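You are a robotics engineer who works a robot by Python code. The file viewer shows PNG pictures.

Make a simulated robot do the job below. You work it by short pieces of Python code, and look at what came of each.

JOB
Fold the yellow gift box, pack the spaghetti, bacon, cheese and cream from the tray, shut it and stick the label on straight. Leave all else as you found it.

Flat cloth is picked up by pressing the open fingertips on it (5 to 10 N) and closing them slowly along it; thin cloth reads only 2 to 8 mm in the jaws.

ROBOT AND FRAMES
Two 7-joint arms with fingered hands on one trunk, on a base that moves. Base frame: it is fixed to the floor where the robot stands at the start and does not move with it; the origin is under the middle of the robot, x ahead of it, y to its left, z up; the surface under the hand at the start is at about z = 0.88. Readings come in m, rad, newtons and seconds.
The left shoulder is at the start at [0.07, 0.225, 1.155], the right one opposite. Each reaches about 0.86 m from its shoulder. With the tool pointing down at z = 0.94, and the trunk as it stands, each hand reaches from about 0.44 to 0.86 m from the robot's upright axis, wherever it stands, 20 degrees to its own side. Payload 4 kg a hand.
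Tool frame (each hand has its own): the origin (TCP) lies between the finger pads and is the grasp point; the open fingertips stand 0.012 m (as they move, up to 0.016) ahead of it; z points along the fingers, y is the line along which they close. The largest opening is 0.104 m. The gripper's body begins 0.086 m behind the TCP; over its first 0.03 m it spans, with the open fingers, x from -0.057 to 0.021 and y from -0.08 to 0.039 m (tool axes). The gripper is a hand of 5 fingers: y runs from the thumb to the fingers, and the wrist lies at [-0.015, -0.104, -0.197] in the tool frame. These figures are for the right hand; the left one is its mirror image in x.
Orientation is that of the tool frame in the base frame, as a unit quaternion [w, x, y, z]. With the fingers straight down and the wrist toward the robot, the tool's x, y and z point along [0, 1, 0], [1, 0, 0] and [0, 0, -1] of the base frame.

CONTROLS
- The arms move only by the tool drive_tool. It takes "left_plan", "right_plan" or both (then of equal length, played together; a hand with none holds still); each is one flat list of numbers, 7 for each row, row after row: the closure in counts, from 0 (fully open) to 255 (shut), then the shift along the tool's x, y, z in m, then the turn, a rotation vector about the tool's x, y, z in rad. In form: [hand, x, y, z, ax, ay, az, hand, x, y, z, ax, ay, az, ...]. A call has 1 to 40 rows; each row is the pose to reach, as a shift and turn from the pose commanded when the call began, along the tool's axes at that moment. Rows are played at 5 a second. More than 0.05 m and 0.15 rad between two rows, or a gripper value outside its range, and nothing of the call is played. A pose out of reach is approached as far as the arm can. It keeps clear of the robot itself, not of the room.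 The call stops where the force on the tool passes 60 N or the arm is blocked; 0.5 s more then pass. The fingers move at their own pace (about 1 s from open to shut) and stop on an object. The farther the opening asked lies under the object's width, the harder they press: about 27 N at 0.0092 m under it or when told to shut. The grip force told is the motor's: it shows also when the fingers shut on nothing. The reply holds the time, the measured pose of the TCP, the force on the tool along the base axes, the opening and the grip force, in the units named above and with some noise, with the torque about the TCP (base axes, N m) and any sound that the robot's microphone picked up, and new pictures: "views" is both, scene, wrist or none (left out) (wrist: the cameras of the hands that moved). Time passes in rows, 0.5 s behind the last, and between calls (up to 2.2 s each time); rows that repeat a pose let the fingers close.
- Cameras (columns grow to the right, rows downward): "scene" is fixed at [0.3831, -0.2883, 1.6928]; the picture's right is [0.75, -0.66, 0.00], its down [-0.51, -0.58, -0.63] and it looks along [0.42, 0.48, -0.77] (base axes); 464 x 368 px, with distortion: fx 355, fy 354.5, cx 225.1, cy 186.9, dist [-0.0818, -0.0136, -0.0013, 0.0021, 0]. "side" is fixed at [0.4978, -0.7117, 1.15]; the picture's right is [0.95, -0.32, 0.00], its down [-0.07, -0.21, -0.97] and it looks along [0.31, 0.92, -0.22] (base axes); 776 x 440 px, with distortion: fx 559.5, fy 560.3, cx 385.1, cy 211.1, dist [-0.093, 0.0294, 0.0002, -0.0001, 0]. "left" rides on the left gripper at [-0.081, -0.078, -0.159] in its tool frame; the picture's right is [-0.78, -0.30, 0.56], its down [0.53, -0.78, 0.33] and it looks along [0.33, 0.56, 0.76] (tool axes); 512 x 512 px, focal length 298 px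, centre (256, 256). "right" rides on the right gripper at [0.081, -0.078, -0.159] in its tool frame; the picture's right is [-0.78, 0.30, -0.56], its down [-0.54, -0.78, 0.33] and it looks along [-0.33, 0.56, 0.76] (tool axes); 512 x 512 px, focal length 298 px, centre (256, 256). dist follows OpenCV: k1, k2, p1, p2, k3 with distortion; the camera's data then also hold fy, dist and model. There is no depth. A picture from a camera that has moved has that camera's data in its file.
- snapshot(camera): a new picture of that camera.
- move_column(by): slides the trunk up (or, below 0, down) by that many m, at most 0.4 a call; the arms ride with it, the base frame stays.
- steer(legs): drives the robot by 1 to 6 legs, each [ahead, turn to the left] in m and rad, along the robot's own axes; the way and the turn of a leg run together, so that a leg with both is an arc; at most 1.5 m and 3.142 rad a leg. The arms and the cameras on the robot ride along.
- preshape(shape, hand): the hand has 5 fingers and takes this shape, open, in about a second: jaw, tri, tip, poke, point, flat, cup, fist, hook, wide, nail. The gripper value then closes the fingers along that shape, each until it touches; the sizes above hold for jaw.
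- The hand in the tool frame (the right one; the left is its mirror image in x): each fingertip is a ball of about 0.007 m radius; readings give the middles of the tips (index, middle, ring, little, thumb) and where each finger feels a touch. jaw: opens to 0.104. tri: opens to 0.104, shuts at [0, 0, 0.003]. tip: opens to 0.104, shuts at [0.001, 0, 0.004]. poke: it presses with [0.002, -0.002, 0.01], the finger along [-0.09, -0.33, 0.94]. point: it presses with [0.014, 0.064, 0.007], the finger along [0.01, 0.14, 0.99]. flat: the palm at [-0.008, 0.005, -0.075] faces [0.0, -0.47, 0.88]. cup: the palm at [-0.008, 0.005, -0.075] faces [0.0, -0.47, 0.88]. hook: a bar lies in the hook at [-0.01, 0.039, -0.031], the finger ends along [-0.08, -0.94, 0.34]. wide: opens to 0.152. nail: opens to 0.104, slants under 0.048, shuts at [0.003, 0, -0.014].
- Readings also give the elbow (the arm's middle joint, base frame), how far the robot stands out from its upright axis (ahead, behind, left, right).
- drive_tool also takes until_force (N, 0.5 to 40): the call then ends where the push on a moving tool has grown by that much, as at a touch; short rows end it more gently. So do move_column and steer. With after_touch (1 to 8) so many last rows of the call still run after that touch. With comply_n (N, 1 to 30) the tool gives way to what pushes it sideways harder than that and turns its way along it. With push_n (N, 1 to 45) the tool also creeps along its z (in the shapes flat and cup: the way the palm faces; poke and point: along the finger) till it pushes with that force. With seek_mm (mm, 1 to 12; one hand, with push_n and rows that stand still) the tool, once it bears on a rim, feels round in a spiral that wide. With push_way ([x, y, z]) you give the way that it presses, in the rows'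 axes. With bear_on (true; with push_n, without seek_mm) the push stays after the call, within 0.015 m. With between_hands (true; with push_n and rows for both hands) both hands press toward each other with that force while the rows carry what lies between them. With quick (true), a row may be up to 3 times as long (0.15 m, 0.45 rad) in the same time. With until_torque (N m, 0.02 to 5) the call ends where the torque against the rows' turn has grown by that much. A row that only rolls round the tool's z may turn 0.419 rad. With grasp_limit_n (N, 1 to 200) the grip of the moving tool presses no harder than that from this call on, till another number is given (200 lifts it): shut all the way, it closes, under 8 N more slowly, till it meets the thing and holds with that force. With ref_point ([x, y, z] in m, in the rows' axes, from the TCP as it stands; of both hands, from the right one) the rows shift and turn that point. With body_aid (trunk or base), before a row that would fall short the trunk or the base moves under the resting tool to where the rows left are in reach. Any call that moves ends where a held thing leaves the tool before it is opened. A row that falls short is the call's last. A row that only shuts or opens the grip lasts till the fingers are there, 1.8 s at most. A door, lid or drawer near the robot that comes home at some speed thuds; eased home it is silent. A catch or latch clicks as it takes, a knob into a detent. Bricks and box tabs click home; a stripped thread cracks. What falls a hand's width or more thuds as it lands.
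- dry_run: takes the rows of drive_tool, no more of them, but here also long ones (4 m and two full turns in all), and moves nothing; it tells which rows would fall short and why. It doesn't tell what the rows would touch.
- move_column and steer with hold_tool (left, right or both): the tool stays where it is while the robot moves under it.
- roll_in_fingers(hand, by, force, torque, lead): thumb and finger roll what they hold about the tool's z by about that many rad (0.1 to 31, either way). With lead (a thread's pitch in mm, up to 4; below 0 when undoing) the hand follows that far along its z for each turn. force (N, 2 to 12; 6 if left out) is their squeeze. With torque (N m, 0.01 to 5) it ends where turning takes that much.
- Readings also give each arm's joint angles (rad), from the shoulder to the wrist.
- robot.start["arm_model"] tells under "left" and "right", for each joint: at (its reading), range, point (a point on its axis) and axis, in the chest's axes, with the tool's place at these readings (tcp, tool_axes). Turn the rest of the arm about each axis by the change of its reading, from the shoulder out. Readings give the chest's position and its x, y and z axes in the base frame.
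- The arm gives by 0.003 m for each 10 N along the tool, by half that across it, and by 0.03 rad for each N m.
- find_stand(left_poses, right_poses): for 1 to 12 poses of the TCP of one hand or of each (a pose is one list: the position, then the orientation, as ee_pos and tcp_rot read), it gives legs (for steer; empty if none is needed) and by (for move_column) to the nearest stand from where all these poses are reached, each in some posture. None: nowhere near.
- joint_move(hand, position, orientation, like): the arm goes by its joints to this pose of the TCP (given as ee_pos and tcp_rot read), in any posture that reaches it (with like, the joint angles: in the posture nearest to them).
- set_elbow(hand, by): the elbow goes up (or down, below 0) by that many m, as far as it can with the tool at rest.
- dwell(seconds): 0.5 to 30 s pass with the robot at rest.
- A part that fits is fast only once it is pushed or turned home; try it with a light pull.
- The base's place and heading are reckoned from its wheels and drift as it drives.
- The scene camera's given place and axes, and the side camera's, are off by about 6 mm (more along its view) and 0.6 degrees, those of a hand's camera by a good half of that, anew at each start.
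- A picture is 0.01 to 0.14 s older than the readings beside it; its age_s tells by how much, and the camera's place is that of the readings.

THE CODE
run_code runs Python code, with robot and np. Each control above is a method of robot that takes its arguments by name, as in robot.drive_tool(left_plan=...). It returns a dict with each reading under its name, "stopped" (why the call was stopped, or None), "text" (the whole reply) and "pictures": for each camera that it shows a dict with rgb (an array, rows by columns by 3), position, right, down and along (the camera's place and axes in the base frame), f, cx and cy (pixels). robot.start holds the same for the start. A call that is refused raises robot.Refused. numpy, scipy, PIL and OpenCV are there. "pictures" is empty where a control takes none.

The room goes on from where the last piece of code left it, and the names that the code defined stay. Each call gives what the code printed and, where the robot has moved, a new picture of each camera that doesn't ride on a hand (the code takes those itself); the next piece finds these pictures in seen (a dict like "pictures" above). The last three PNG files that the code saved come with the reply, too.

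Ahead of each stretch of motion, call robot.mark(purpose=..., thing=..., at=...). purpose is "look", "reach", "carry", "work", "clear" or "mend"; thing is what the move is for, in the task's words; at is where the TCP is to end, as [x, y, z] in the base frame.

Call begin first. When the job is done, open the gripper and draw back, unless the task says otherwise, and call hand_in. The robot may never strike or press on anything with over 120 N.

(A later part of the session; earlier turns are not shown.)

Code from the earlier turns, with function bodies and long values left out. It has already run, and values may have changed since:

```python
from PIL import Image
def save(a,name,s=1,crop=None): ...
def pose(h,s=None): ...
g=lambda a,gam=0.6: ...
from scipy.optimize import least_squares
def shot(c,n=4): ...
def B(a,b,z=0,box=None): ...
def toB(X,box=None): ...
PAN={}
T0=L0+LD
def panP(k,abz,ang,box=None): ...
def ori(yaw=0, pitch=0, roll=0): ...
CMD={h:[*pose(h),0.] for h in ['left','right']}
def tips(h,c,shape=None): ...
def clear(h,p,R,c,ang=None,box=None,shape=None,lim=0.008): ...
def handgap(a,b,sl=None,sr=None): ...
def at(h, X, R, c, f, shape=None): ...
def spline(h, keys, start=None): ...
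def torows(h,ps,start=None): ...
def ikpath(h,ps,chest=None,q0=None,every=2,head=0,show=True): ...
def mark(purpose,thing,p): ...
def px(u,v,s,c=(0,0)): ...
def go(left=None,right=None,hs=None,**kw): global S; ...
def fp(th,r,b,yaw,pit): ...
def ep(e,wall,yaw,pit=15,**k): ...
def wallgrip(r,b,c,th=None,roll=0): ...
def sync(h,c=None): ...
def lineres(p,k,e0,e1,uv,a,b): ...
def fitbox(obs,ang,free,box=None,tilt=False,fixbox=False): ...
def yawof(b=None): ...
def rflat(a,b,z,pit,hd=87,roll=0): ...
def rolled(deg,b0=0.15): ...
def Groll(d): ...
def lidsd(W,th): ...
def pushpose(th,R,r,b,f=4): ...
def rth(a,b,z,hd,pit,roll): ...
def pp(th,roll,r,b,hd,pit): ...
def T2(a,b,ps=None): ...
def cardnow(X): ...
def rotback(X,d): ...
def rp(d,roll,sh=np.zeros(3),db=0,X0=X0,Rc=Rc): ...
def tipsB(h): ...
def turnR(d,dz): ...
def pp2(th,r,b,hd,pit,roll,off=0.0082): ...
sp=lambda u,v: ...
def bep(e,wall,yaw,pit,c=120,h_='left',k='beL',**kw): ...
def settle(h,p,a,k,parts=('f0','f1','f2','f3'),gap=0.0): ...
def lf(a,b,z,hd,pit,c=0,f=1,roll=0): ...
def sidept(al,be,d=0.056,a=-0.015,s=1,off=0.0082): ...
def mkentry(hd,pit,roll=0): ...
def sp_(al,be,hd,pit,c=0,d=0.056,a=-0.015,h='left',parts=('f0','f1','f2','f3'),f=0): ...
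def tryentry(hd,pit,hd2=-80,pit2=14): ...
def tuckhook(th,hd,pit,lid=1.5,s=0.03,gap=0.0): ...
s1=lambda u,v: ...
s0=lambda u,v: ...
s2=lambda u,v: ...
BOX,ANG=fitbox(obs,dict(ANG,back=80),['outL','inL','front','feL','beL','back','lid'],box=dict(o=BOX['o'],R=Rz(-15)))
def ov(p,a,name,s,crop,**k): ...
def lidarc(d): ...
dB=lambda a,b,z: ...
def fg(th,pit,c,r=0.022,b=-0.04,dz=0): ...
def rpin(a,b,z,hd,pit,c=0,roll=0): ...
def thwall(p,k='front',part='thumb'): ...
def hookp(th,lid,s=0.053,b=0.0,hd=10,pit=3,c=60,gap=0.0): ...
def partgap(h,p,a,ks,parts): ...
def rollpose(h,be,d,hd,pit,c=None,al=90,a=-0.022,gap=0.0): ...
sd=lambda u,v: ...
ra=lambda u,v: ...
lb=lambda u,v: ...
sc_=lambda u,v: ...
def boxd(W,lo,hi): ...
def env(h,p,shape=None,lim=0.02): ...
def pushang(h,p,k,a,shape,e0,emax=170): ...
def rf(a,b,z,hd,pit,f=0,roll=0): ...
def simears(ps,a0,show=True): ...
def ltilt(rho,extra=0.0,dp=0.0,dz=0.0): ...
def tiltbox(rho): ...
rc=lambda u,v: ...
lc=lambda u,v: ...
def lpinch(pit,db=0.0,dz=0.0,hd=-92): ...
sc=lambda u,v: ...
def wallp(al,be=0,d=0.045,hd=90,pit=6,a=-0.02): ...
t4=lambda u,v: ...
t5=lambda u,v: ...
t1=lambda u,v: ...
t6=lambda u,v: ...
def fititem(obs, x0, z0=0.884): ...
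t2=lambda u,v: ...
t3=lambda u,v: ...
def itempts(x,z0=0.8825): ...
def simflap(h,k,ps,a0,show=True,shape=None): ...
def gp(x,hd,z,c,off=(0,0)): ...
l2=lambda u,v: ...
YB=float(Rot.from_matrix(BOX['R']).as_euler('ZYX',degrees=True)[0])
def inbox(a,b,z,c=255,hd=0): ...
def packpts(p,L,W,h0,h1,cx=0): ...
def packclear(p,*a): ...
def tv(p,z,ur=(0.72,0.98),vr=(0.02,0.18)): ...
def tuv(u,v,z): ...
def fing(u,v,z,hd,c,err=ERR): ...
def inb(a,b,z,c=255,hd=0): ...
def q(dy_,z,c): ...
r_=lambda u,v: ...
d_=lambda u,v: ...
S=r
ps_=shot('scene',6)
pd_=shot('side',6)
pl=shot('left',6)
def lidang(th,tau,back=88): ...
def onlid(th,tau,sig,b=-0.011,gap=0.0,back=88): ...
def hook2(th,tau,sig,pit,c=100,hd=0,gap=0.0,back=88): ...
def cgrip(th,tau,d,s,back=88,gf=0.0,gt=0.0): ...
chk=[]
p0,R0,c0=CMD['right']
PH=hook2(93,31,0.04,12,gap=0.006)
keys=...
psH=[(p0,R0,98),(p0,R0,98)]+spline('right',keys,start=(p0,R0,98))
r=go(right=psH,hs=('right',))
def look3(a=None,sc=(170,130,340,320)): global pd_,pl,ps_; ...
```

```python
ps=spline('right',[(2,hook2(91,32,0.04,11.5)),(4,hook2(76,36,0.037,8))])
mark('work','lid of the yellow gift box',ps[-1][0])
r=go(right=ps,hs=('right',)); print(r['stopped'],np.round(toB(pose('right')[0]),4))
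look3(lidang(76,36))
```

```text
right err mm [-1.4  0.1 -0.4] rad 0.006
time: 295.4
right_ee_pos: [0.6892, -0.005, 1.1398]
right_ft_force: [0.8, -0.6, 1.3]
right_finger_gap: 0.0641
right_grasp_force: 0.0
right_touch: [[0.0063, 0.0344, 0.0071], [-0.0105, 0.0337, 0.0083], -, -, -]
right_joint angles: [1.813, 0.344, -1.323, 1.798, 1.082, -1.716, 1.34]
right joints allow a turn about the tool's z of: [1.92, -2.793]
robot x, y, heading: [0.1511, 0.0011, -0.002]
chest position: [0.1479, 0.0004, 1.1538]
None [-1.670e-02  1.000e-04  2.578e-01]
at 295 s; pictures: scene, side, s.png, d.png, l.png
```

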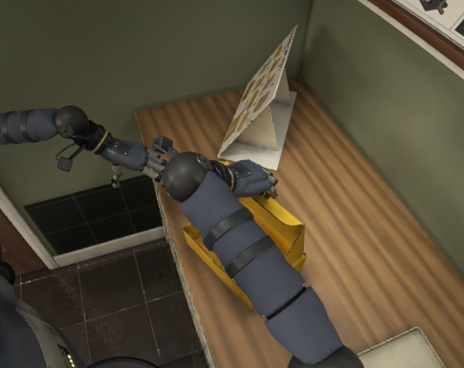

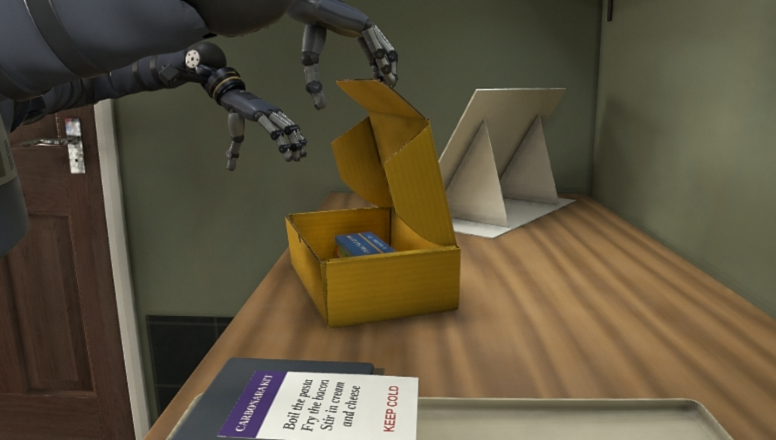

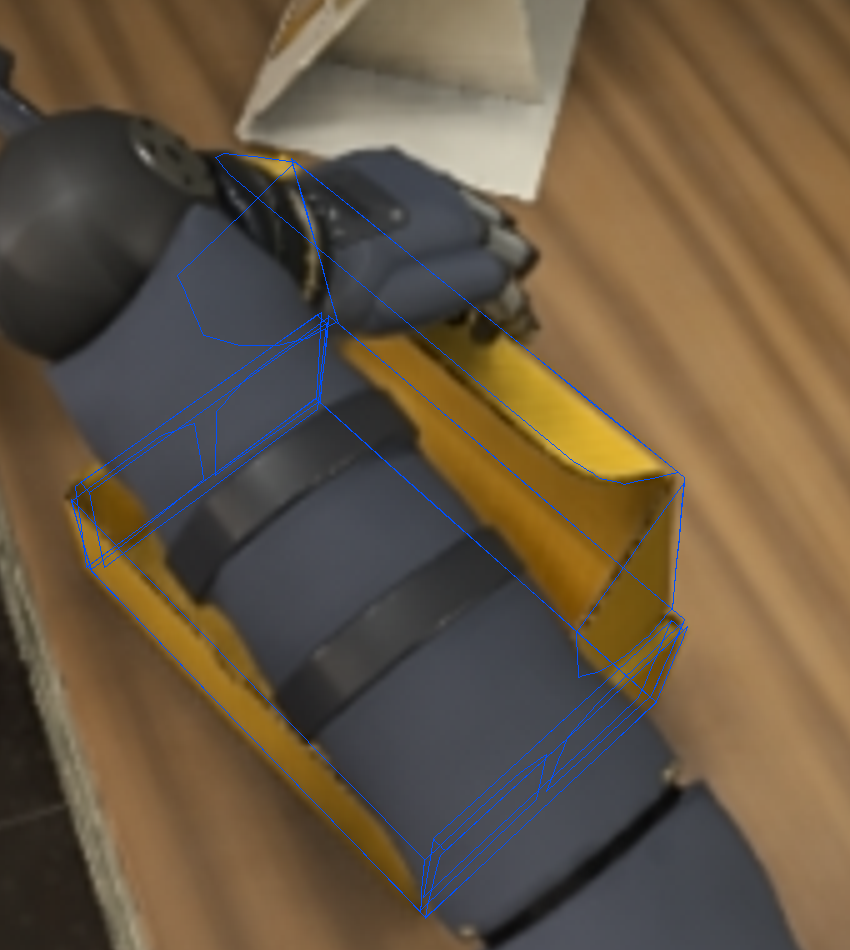

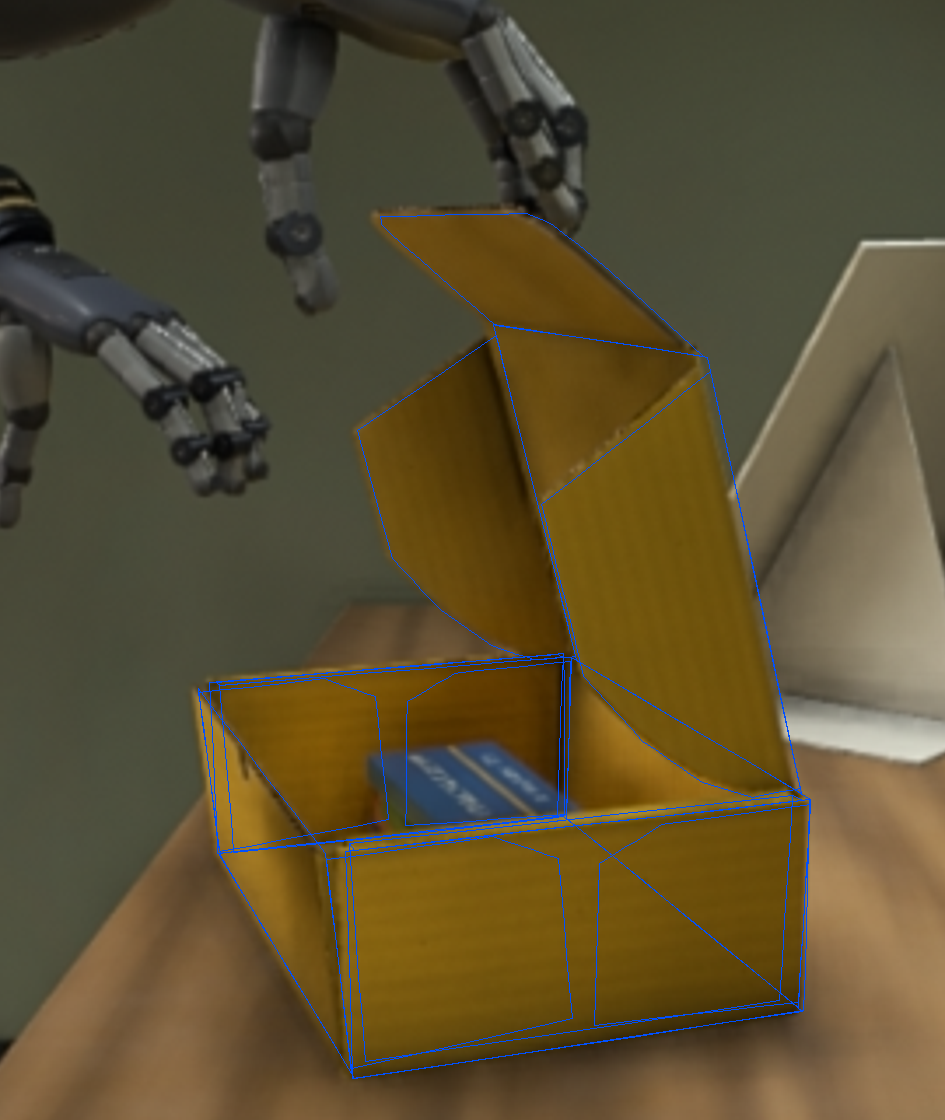

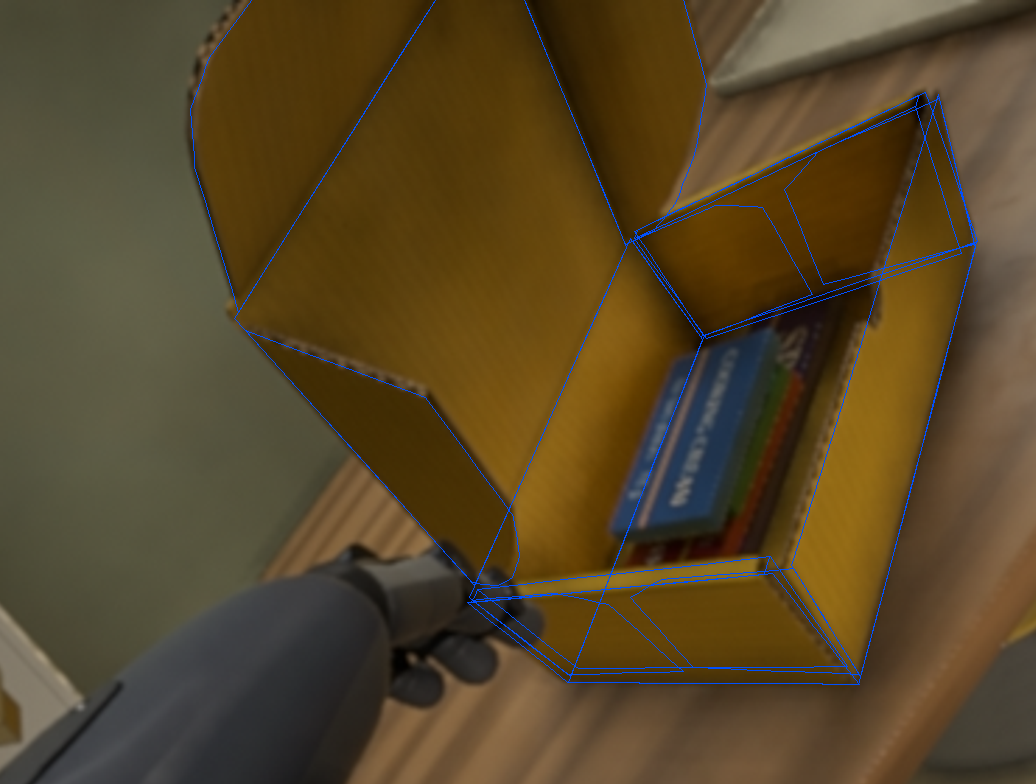

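```python
ps=spline('right',[(4,hook2(60,38,0.028,2))])
mark('work','lid of the yellow gift box',ps[-1][0])
r=go(right=ps,hs=('right',)); print(r['stopped'],np.round(toB(pose('right')[0]),4))
look3(lidang(60,38,89))
save(g(pl['rgb'],0.7),'s.png',7,(170,150,330,260))
```

```text
right err mm [-0.1 -0.8  2.5] rad 0.020
time: 296.7
right_ee_pos: [0.6501, -0.0064, 1.1185]
right_ft_force: [2.4, 0.0, 5.5]
right_finger_gap: 0.066
right_grasp_force: 0.0
right_touch: [[0.0106, 0.0425, 0.0124], [-0.0089, 0.0423, 0.0121], -, -, -]
right_joint angles: [1.794, 0.353, -1.316, 1.888, 1.169, -1.775, 1.428]
right joints allow a turn about the tool's z of: [2.094, -3.142]
robot x, y, heading: [0.1511, 0.0011, -0.002]
chest position: [0.1478, 0.0016, 1.1559]
None [-0.0559 -0.0008  0.2365]
at 297 s; pictures: scene, side, d.png, l.png, s.png
```

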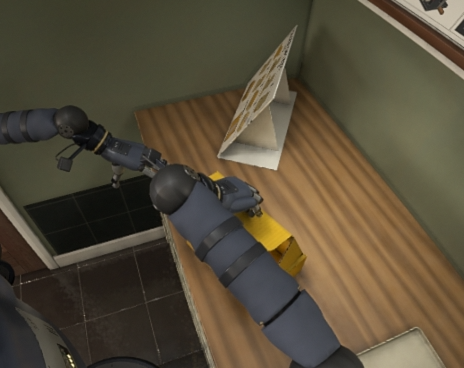

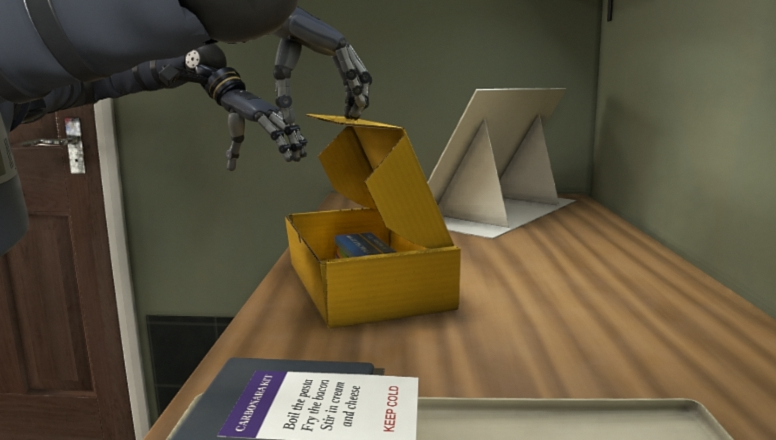

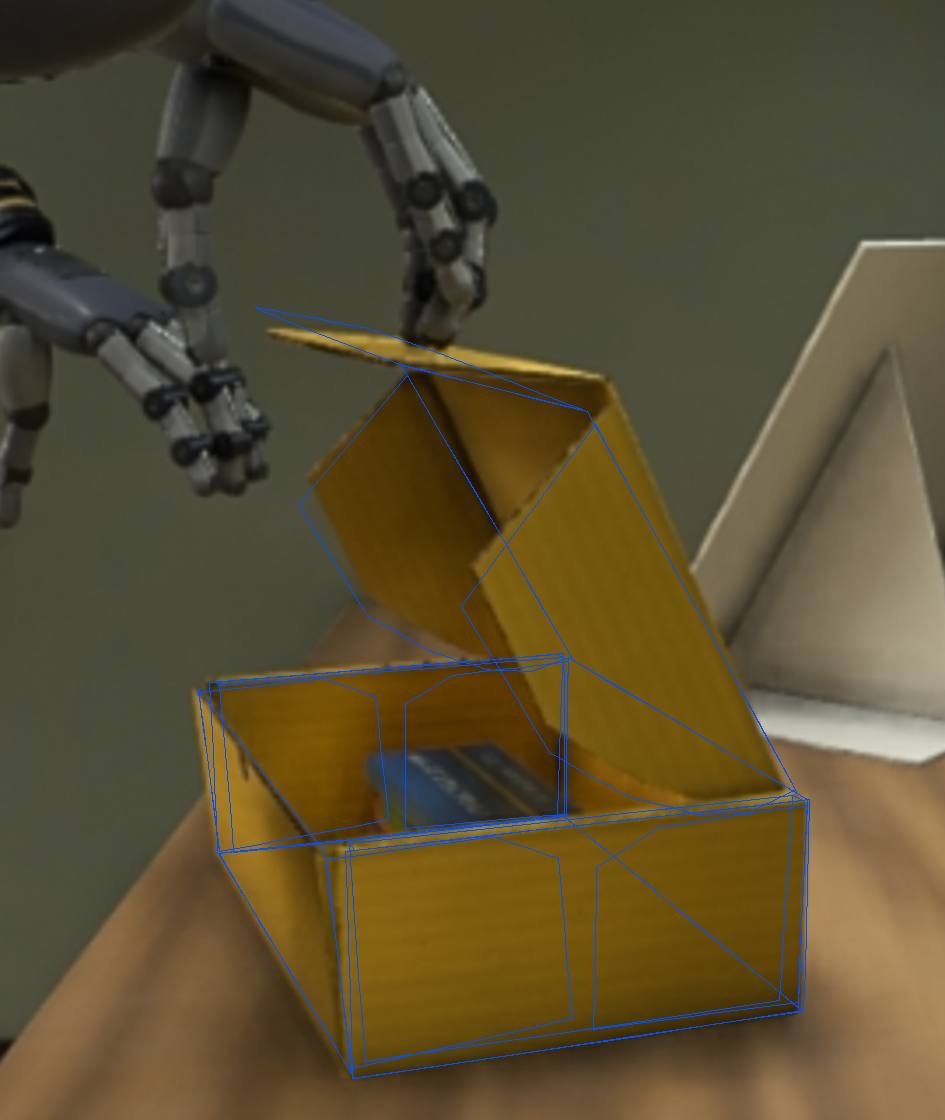

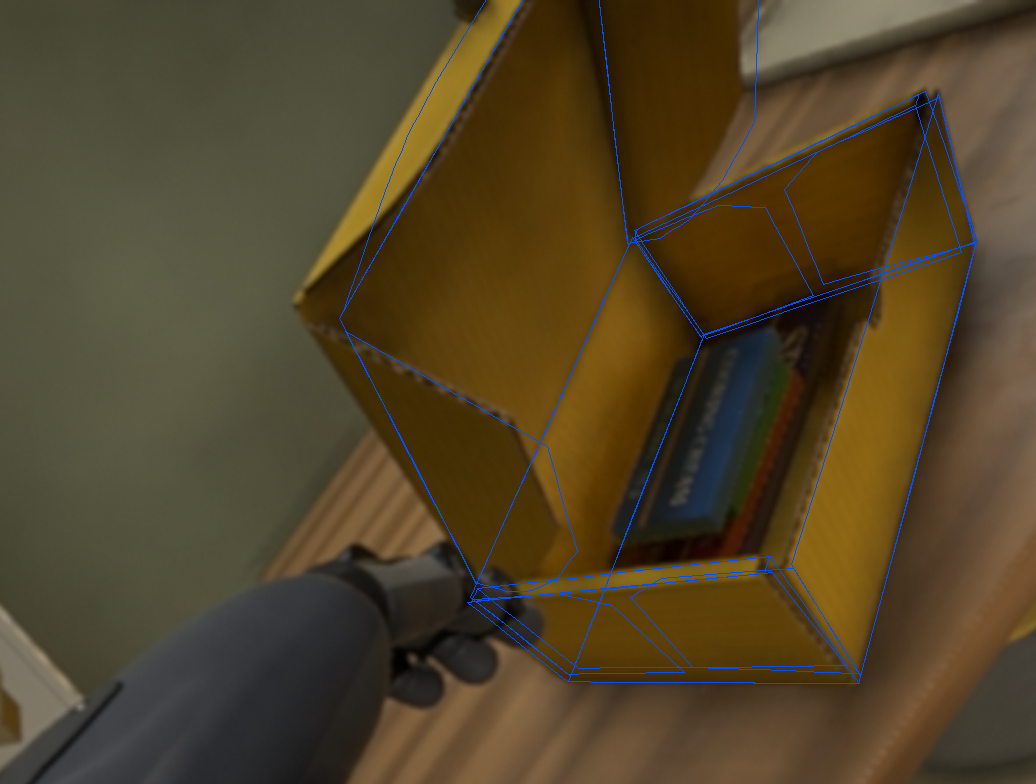

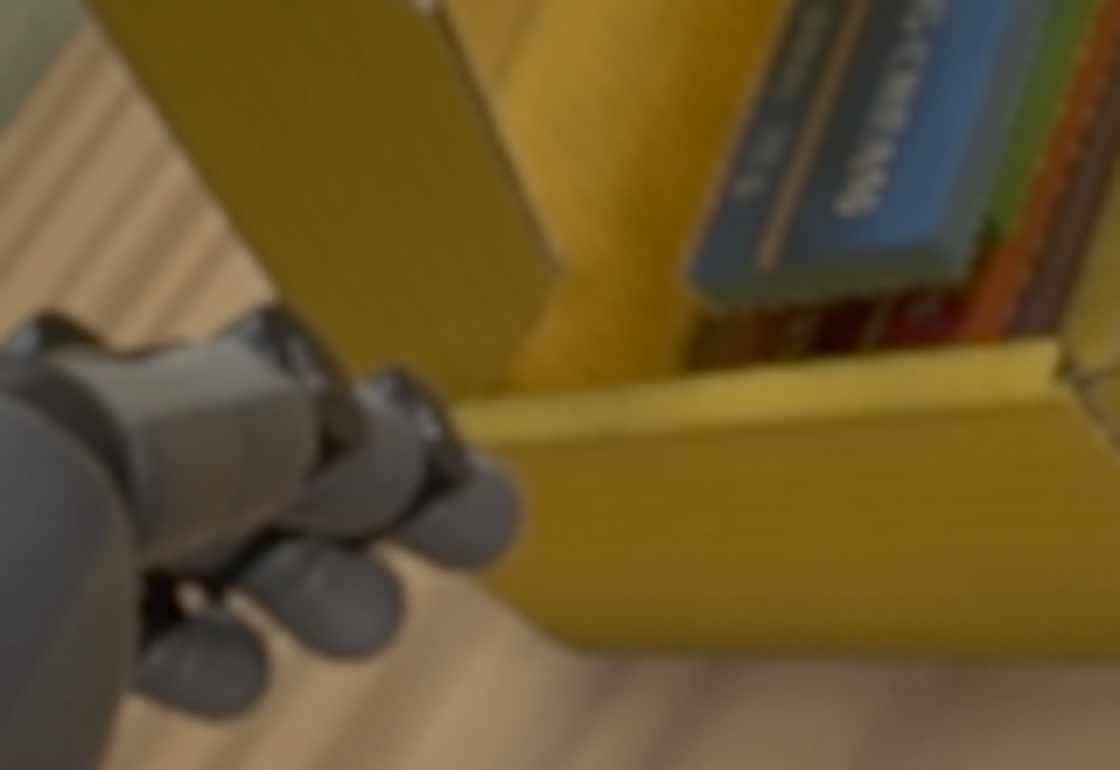

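```python
pd_=shot('side',12); pr=shot('right',8); pl=shot('left',10); ps_=shot('scene',10)
save(g(pd_['rgb'],0.7),'d.png',11,(365,190,475,275)); save(g(pr['rgb'],0.8),'r.png',2)
save(np.hstack([np.array(Image.fromarray(g(pl['rgb'],0.6)).crop((250,40,340,130)).resize((720,720),Image.BICUBIC)),np.array(Image.fromarray(g(ps_['rgb'],0.7)).crop((260,215,330,285)).resize((720,720),Image.BICUBIC))]),'l.png',1)
print(S['right_torque'],np.round(np.array(S['right_fingertips']),4))
```

```text
[-0.05, -0.31, 0.01] [[ 0.0058  0.0389  0.0047]
 [-0.0108  0.042   0.004 ]
 [-0.0281  0.0386  0.    ]
 [-0.0433  0.0431 -0.0122]
 [-0.0004 -0.0394  0.0029]]
at 297 s; pictures: d.png, r.png, l.png
```

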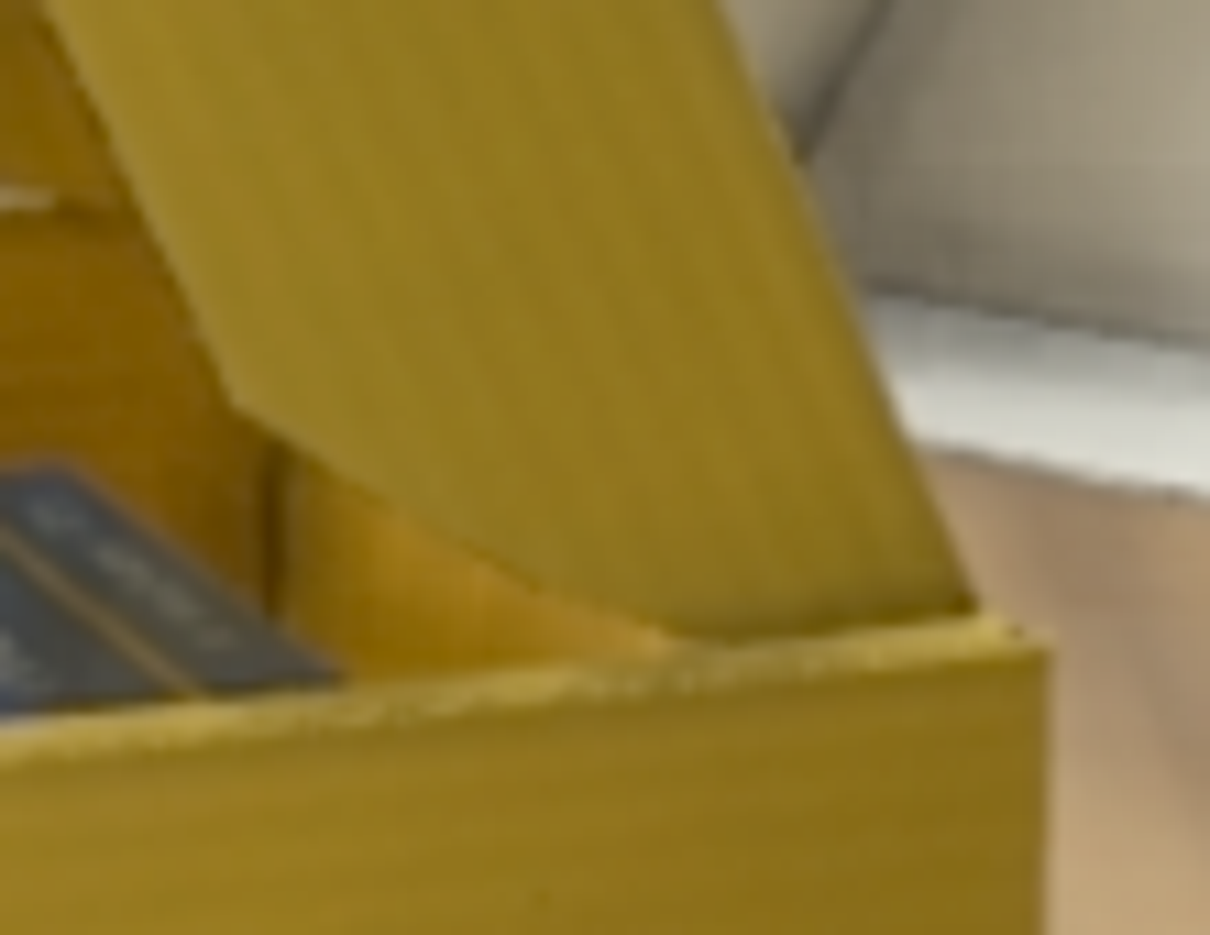

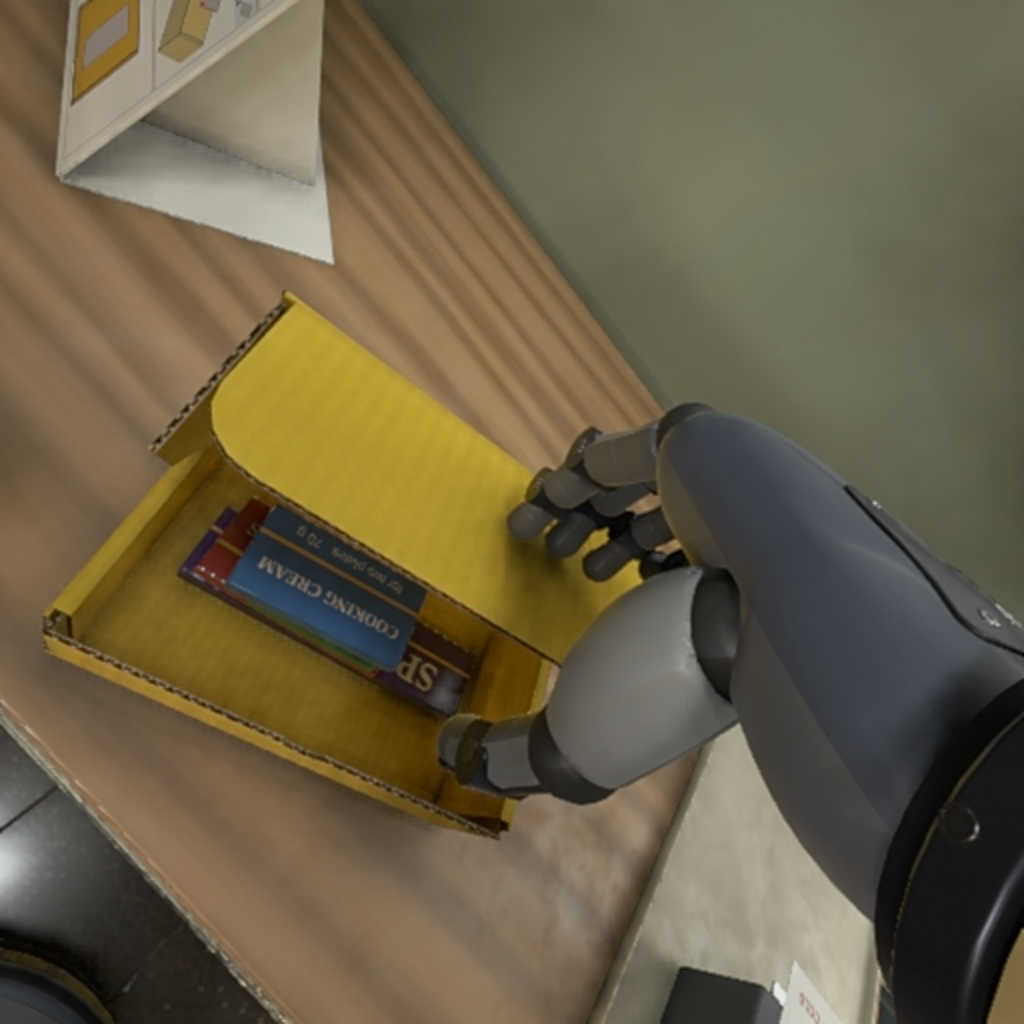

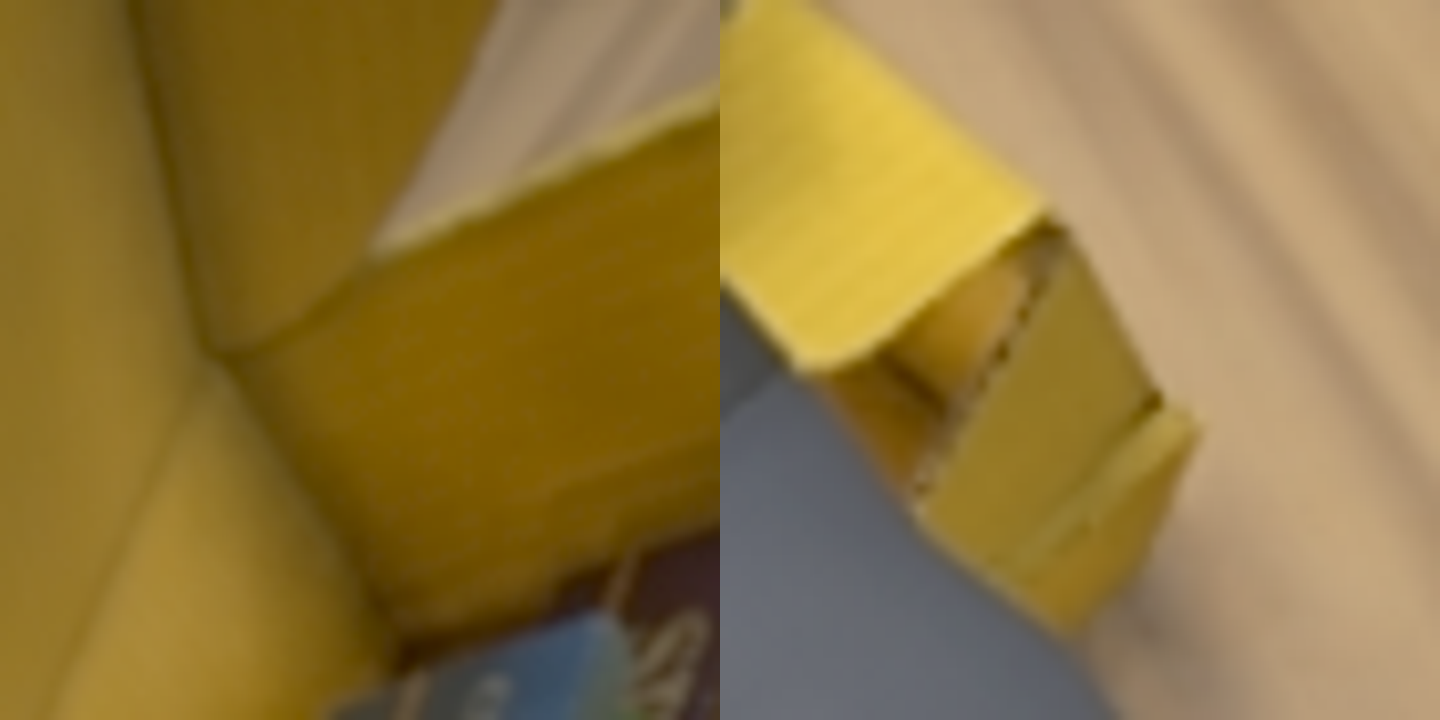

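```python
d_=lambda u,v:px(u,v,3.5,(230,20)); l_=lambda u,v:px(u,v,2.8,(50,0)); r_=lambda u,v:px(u,v,2)
obs=[(pr,'dfL',(0.2865,0.183,0),r_(151,447)),(pr,'lid',(T0,0.114,0),r_(287,294)),
 (pd_,'dfR',(0.2865,-0.183,0),d_(472,567)),(pd_,'lid',(T0,-0.114,0),d_(607,376)),(pd_,'dfR',(0.2275,-0.183,0),px(238,403,11,(365,190))),(pd_,'dfL',(0.2865,0.183,0),d_(308,477)),
 (pl,'lid',(T0,0.114,0),l_(296,300)),(pl,'dfL',(0.2865,0.183,0),l_(515,418)),(pl,'dfL',(0.2275,0.183,0),l_(560,525)),
 (ps_,'dfR',(0.2865,-0.183,0),px(918-720,500,720/70,(260,215))),(ps_,'lid',(T0,-0.114,0),px(1048-720,210,720/70,(260,215))),
 (pr,'tuck',((0.3875,0.093),(0.3875,-0.093)),r_(400,571)),(pr,'tuck',((0.3875,0.093),(0.3875,-0.093)),r_(520,640))]
b_,a_=fitbox(obs,lidang(66,55,89),['back','lid','tuck','dfL','dfR'],fixbox=True)
print('theta',180-a_['back']-a_['lid'])
for k,sg in (('dfL',1),('dfR',-1)):
    print(k,np.round(toB(panP(k,[[u,v,0] for u,v in PAN[k][3]],a_)),4))
```

```text
o [0.7059, -0.0049, 0.882] zyx [0.64, 0.0, 0.0] {'back': 93.1, 'lid': 20.0, 'tuck': 62.6, 'dfL': 82.1, 'dfR': 84.7} res [-0.6, 2.4, 1.1, 1.1, 1.0, -1.6, 4.0, 2.4, -0.8, -0.6, -0.0, -1.4, 1.1, 3.1, -1.8, -0.8, 1.5, 2.2, -2.6, 4.0, 4.1, 1.2, 0.6, -0.7]
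theta 66.90387632271623
dfL [[ 0.0765  0.114   0.0787]
 [ 0.0576  0.1166  0.075 ]
 [ 0.0374  0.119   0.0795]
 [ 0.0124  0.1215  0.0927]
 [-0.0126  0.1235  0.1135]
 [-0.0358  0.1235  0.1678]
 [ 0.0177  0.114   0.2167]]
dfR [[ 0.0765 -0.114   0.0787]
 [ 0.0575 -0.1158  0.075 ]
 [ 0.0373 -0.1173  0.0794]
 [ 0.0121 -0.119   0.0926]
 [-0.013  -0.1204  0.1134]
 [-0.0361 -0.1204  0.1677]
 [ 0.0177 -0.114   0.2167]]
at 297 s; pictures: none, as the robot has not moved
```

```python
def stretch(im,crop,s):
    a=np.array(Image.fromarray(im).crop(crop)).astype(float); l=a[...,0]*0.6+a[...,1]*0.4
    lo,hi=np.percentile(l,1),np.percentile(l,97); l=np.clip((l-lo)/(hi-lo),0,1)*255
    return np.array(Image.fromarray(l.astype(np.uint8)).resize((int(l.shape[1]*s),int(l.shape[0]*s)),Image.BICUBIC).convert('RGB'))
pd_=shot('side',24); pr=shot('right',16); pl=shot('left',24)
save(np.hstack([stretch(pr['rgb'],(55,185,135,265),9),stretch(pd_['rgb'],(335,180,395,240),12)]),'a.png',1)
save(np.hstack([stretch(pl['rgb'],(210,170,270,230),12),stretch(pl['rgb'],(260,50,320,110),12)]),'b.png',1)
```

```text
at 297 s; pictures: a.png, b.png
```

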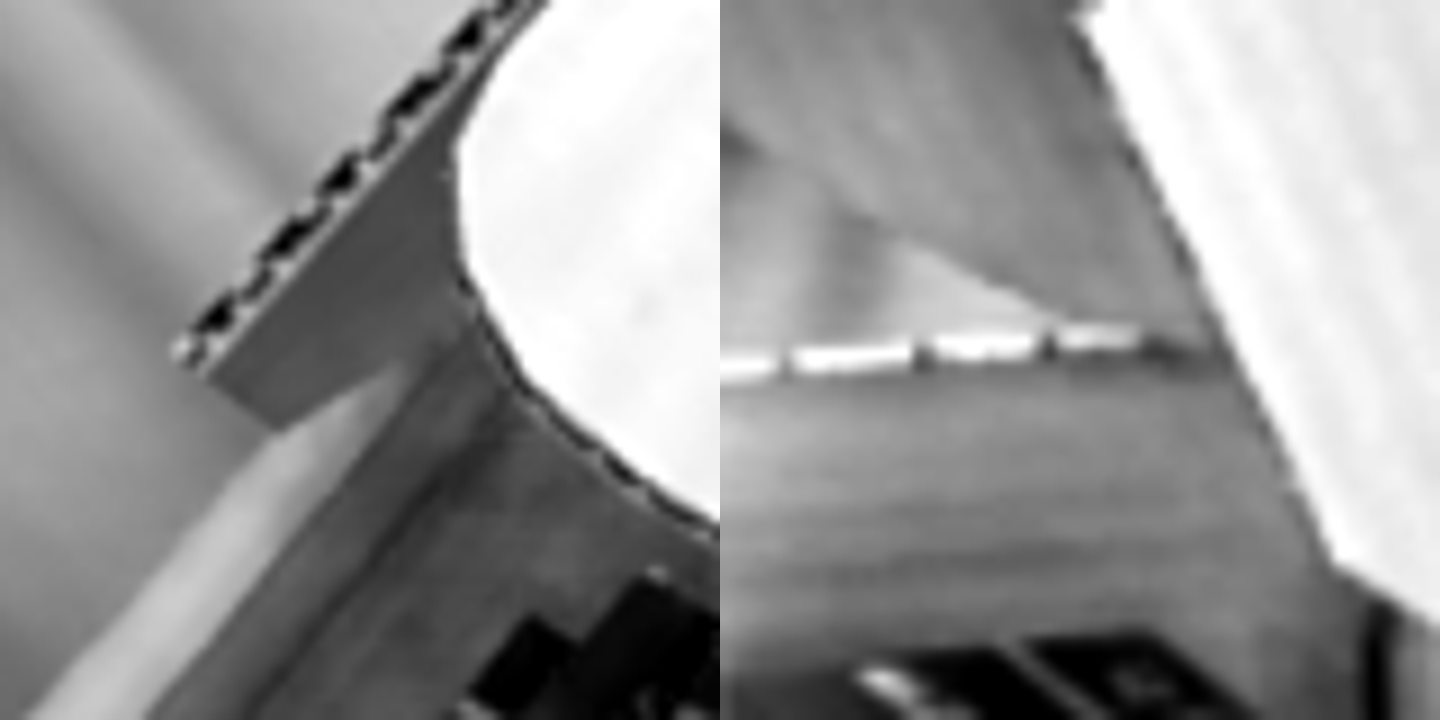

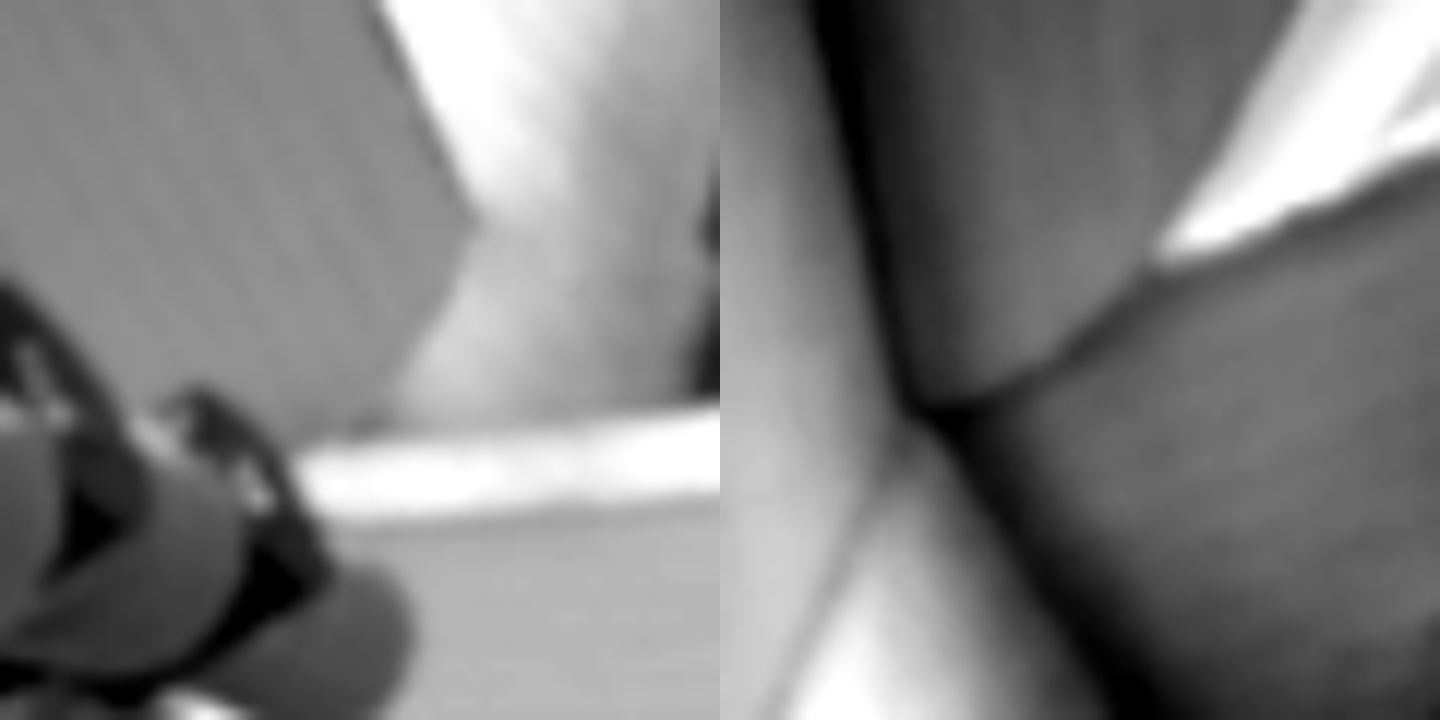

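```python
AJ=a_
def ltip(a,b,z,hd,pit):
    t=np.array(S['left_fingertips'])[0]; return at('left',B(a,b,z),ori(YB+hd,pit),40,list(t))
N1=ltip(-0.010,0.147,0.149,-62,32); N2=ltip(-0.010,0.1195,0.147,-62,32)
psN=spline('left',[(4,N1),(4,N2)])
pR=(pose('right')[0],pose('right')[1],100)
for i,p in enumerate(psN): print(i,np.round(toB(p[0]),3),clear('left',*p,ang=AJ,lim=0.02),handgap(p,pR))
print(torows('left',psN)[1]); ikpath('left',psN,every=7)
print(np.round(toB(np.array(S['left_fingertips'])@pose('left')[1].T+pose('left')[0]),3))
```

```text
0 [-0.09   0.244  0.132] [] (np.float64(0.188), 'f0', 'f0')
1 [-0.065  0.229  0.121] [] (np.float64(0.174), 'f0', 'f0')
2 [-0.041  0.214  0.112] [] (np.float64(0.162), 'f0', 'f0')
3 [-0.031  0.201  0.107] [] (np.float64(0.154), 'f0', 'f0')
4 [-0.031  0.192  0.106] ['dfL-f0 13'] (np.float64(0.146), 'f0', 'f0')
5 [-0.031  0.184  0.105] ['dfL-f0 5'] (np.float64(0.139), 'f0', 'f0')
6 [-0.031  0.177  0.105] ['dfL-f0 -2'] (np.float64(0.134), 'f0', 'f0')
7 [-0.031  0.174  0.105] ['dfL-f0 -5'] (np.float64(0.131), 'f0', 'f0')
[0.03151392 0.14396916]
0 [ 1.67  1.44 -1.6   2.13  1.88 -0.74 -0.33] e0 a0 elb [0.28 0.55 1.16]
7 [ 1.04  1.19 -1.11  1.93  2.12 -0.55 -0.81] e0 a0 elb [0.34 0.53 1.09]
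[[-0.067  0.195  0.156]
 [-0.052  0.207  0.155]
 [-0.041  0.217  0.16 ]
 [-0.034  0.233  0.176]
 [-0.15   0.309  0.131]]
at 297 s; pictures: none, as the robot has not moved
```

```python
mark('work','left side flap of the lid',N2[0])
r=go(left=psN); print(r['stopped'],np.round(toB(pose('right')[0]),4))
look3(lidang(62,48,90))
pr=shot('right',6); save(pr['rgb'],'s.png',2)
```

```text
left err mm [-1.1  0.2  1.8] rad 0.005
time: 299.6
left_ee_pos: [0.6723, 0.1687, 0.9887]
left_ft_force: [0.7, 1.4, -0.2]
left_finger_gap: 0.1281
left_grasp_force: 0.1
left_joint angles: [1.452, 1.227, -1.602, 1.929, 2.398, -0.428, -1.002]
right_ee_pos: [0.6479, -0.0058, 1.1185]
right_ft_force: [0.3, -1.0, 4.6]
right_finger_gap: 0.0635
right_grasp_force: 0.1
right_touch: [-, [-0.0081, 0.0367, 0.0122], -, -, -]
right_joint angles: [1.792, 0.351, -1.314, 1.888, 1.175, -1.778, 1.429]
left joints allow a turn about the tool's z of: [2.793, -0.175]
robot x, y, heading: [0.1511, 0.0011, -0.002]
chest position: [0.1474, 0.0014, 1.1559]
None [-5.810e-02 -2.000e-04  2.365e-01]
at 300 s; pictures: scene, side, d.png, l.png, s.png
```

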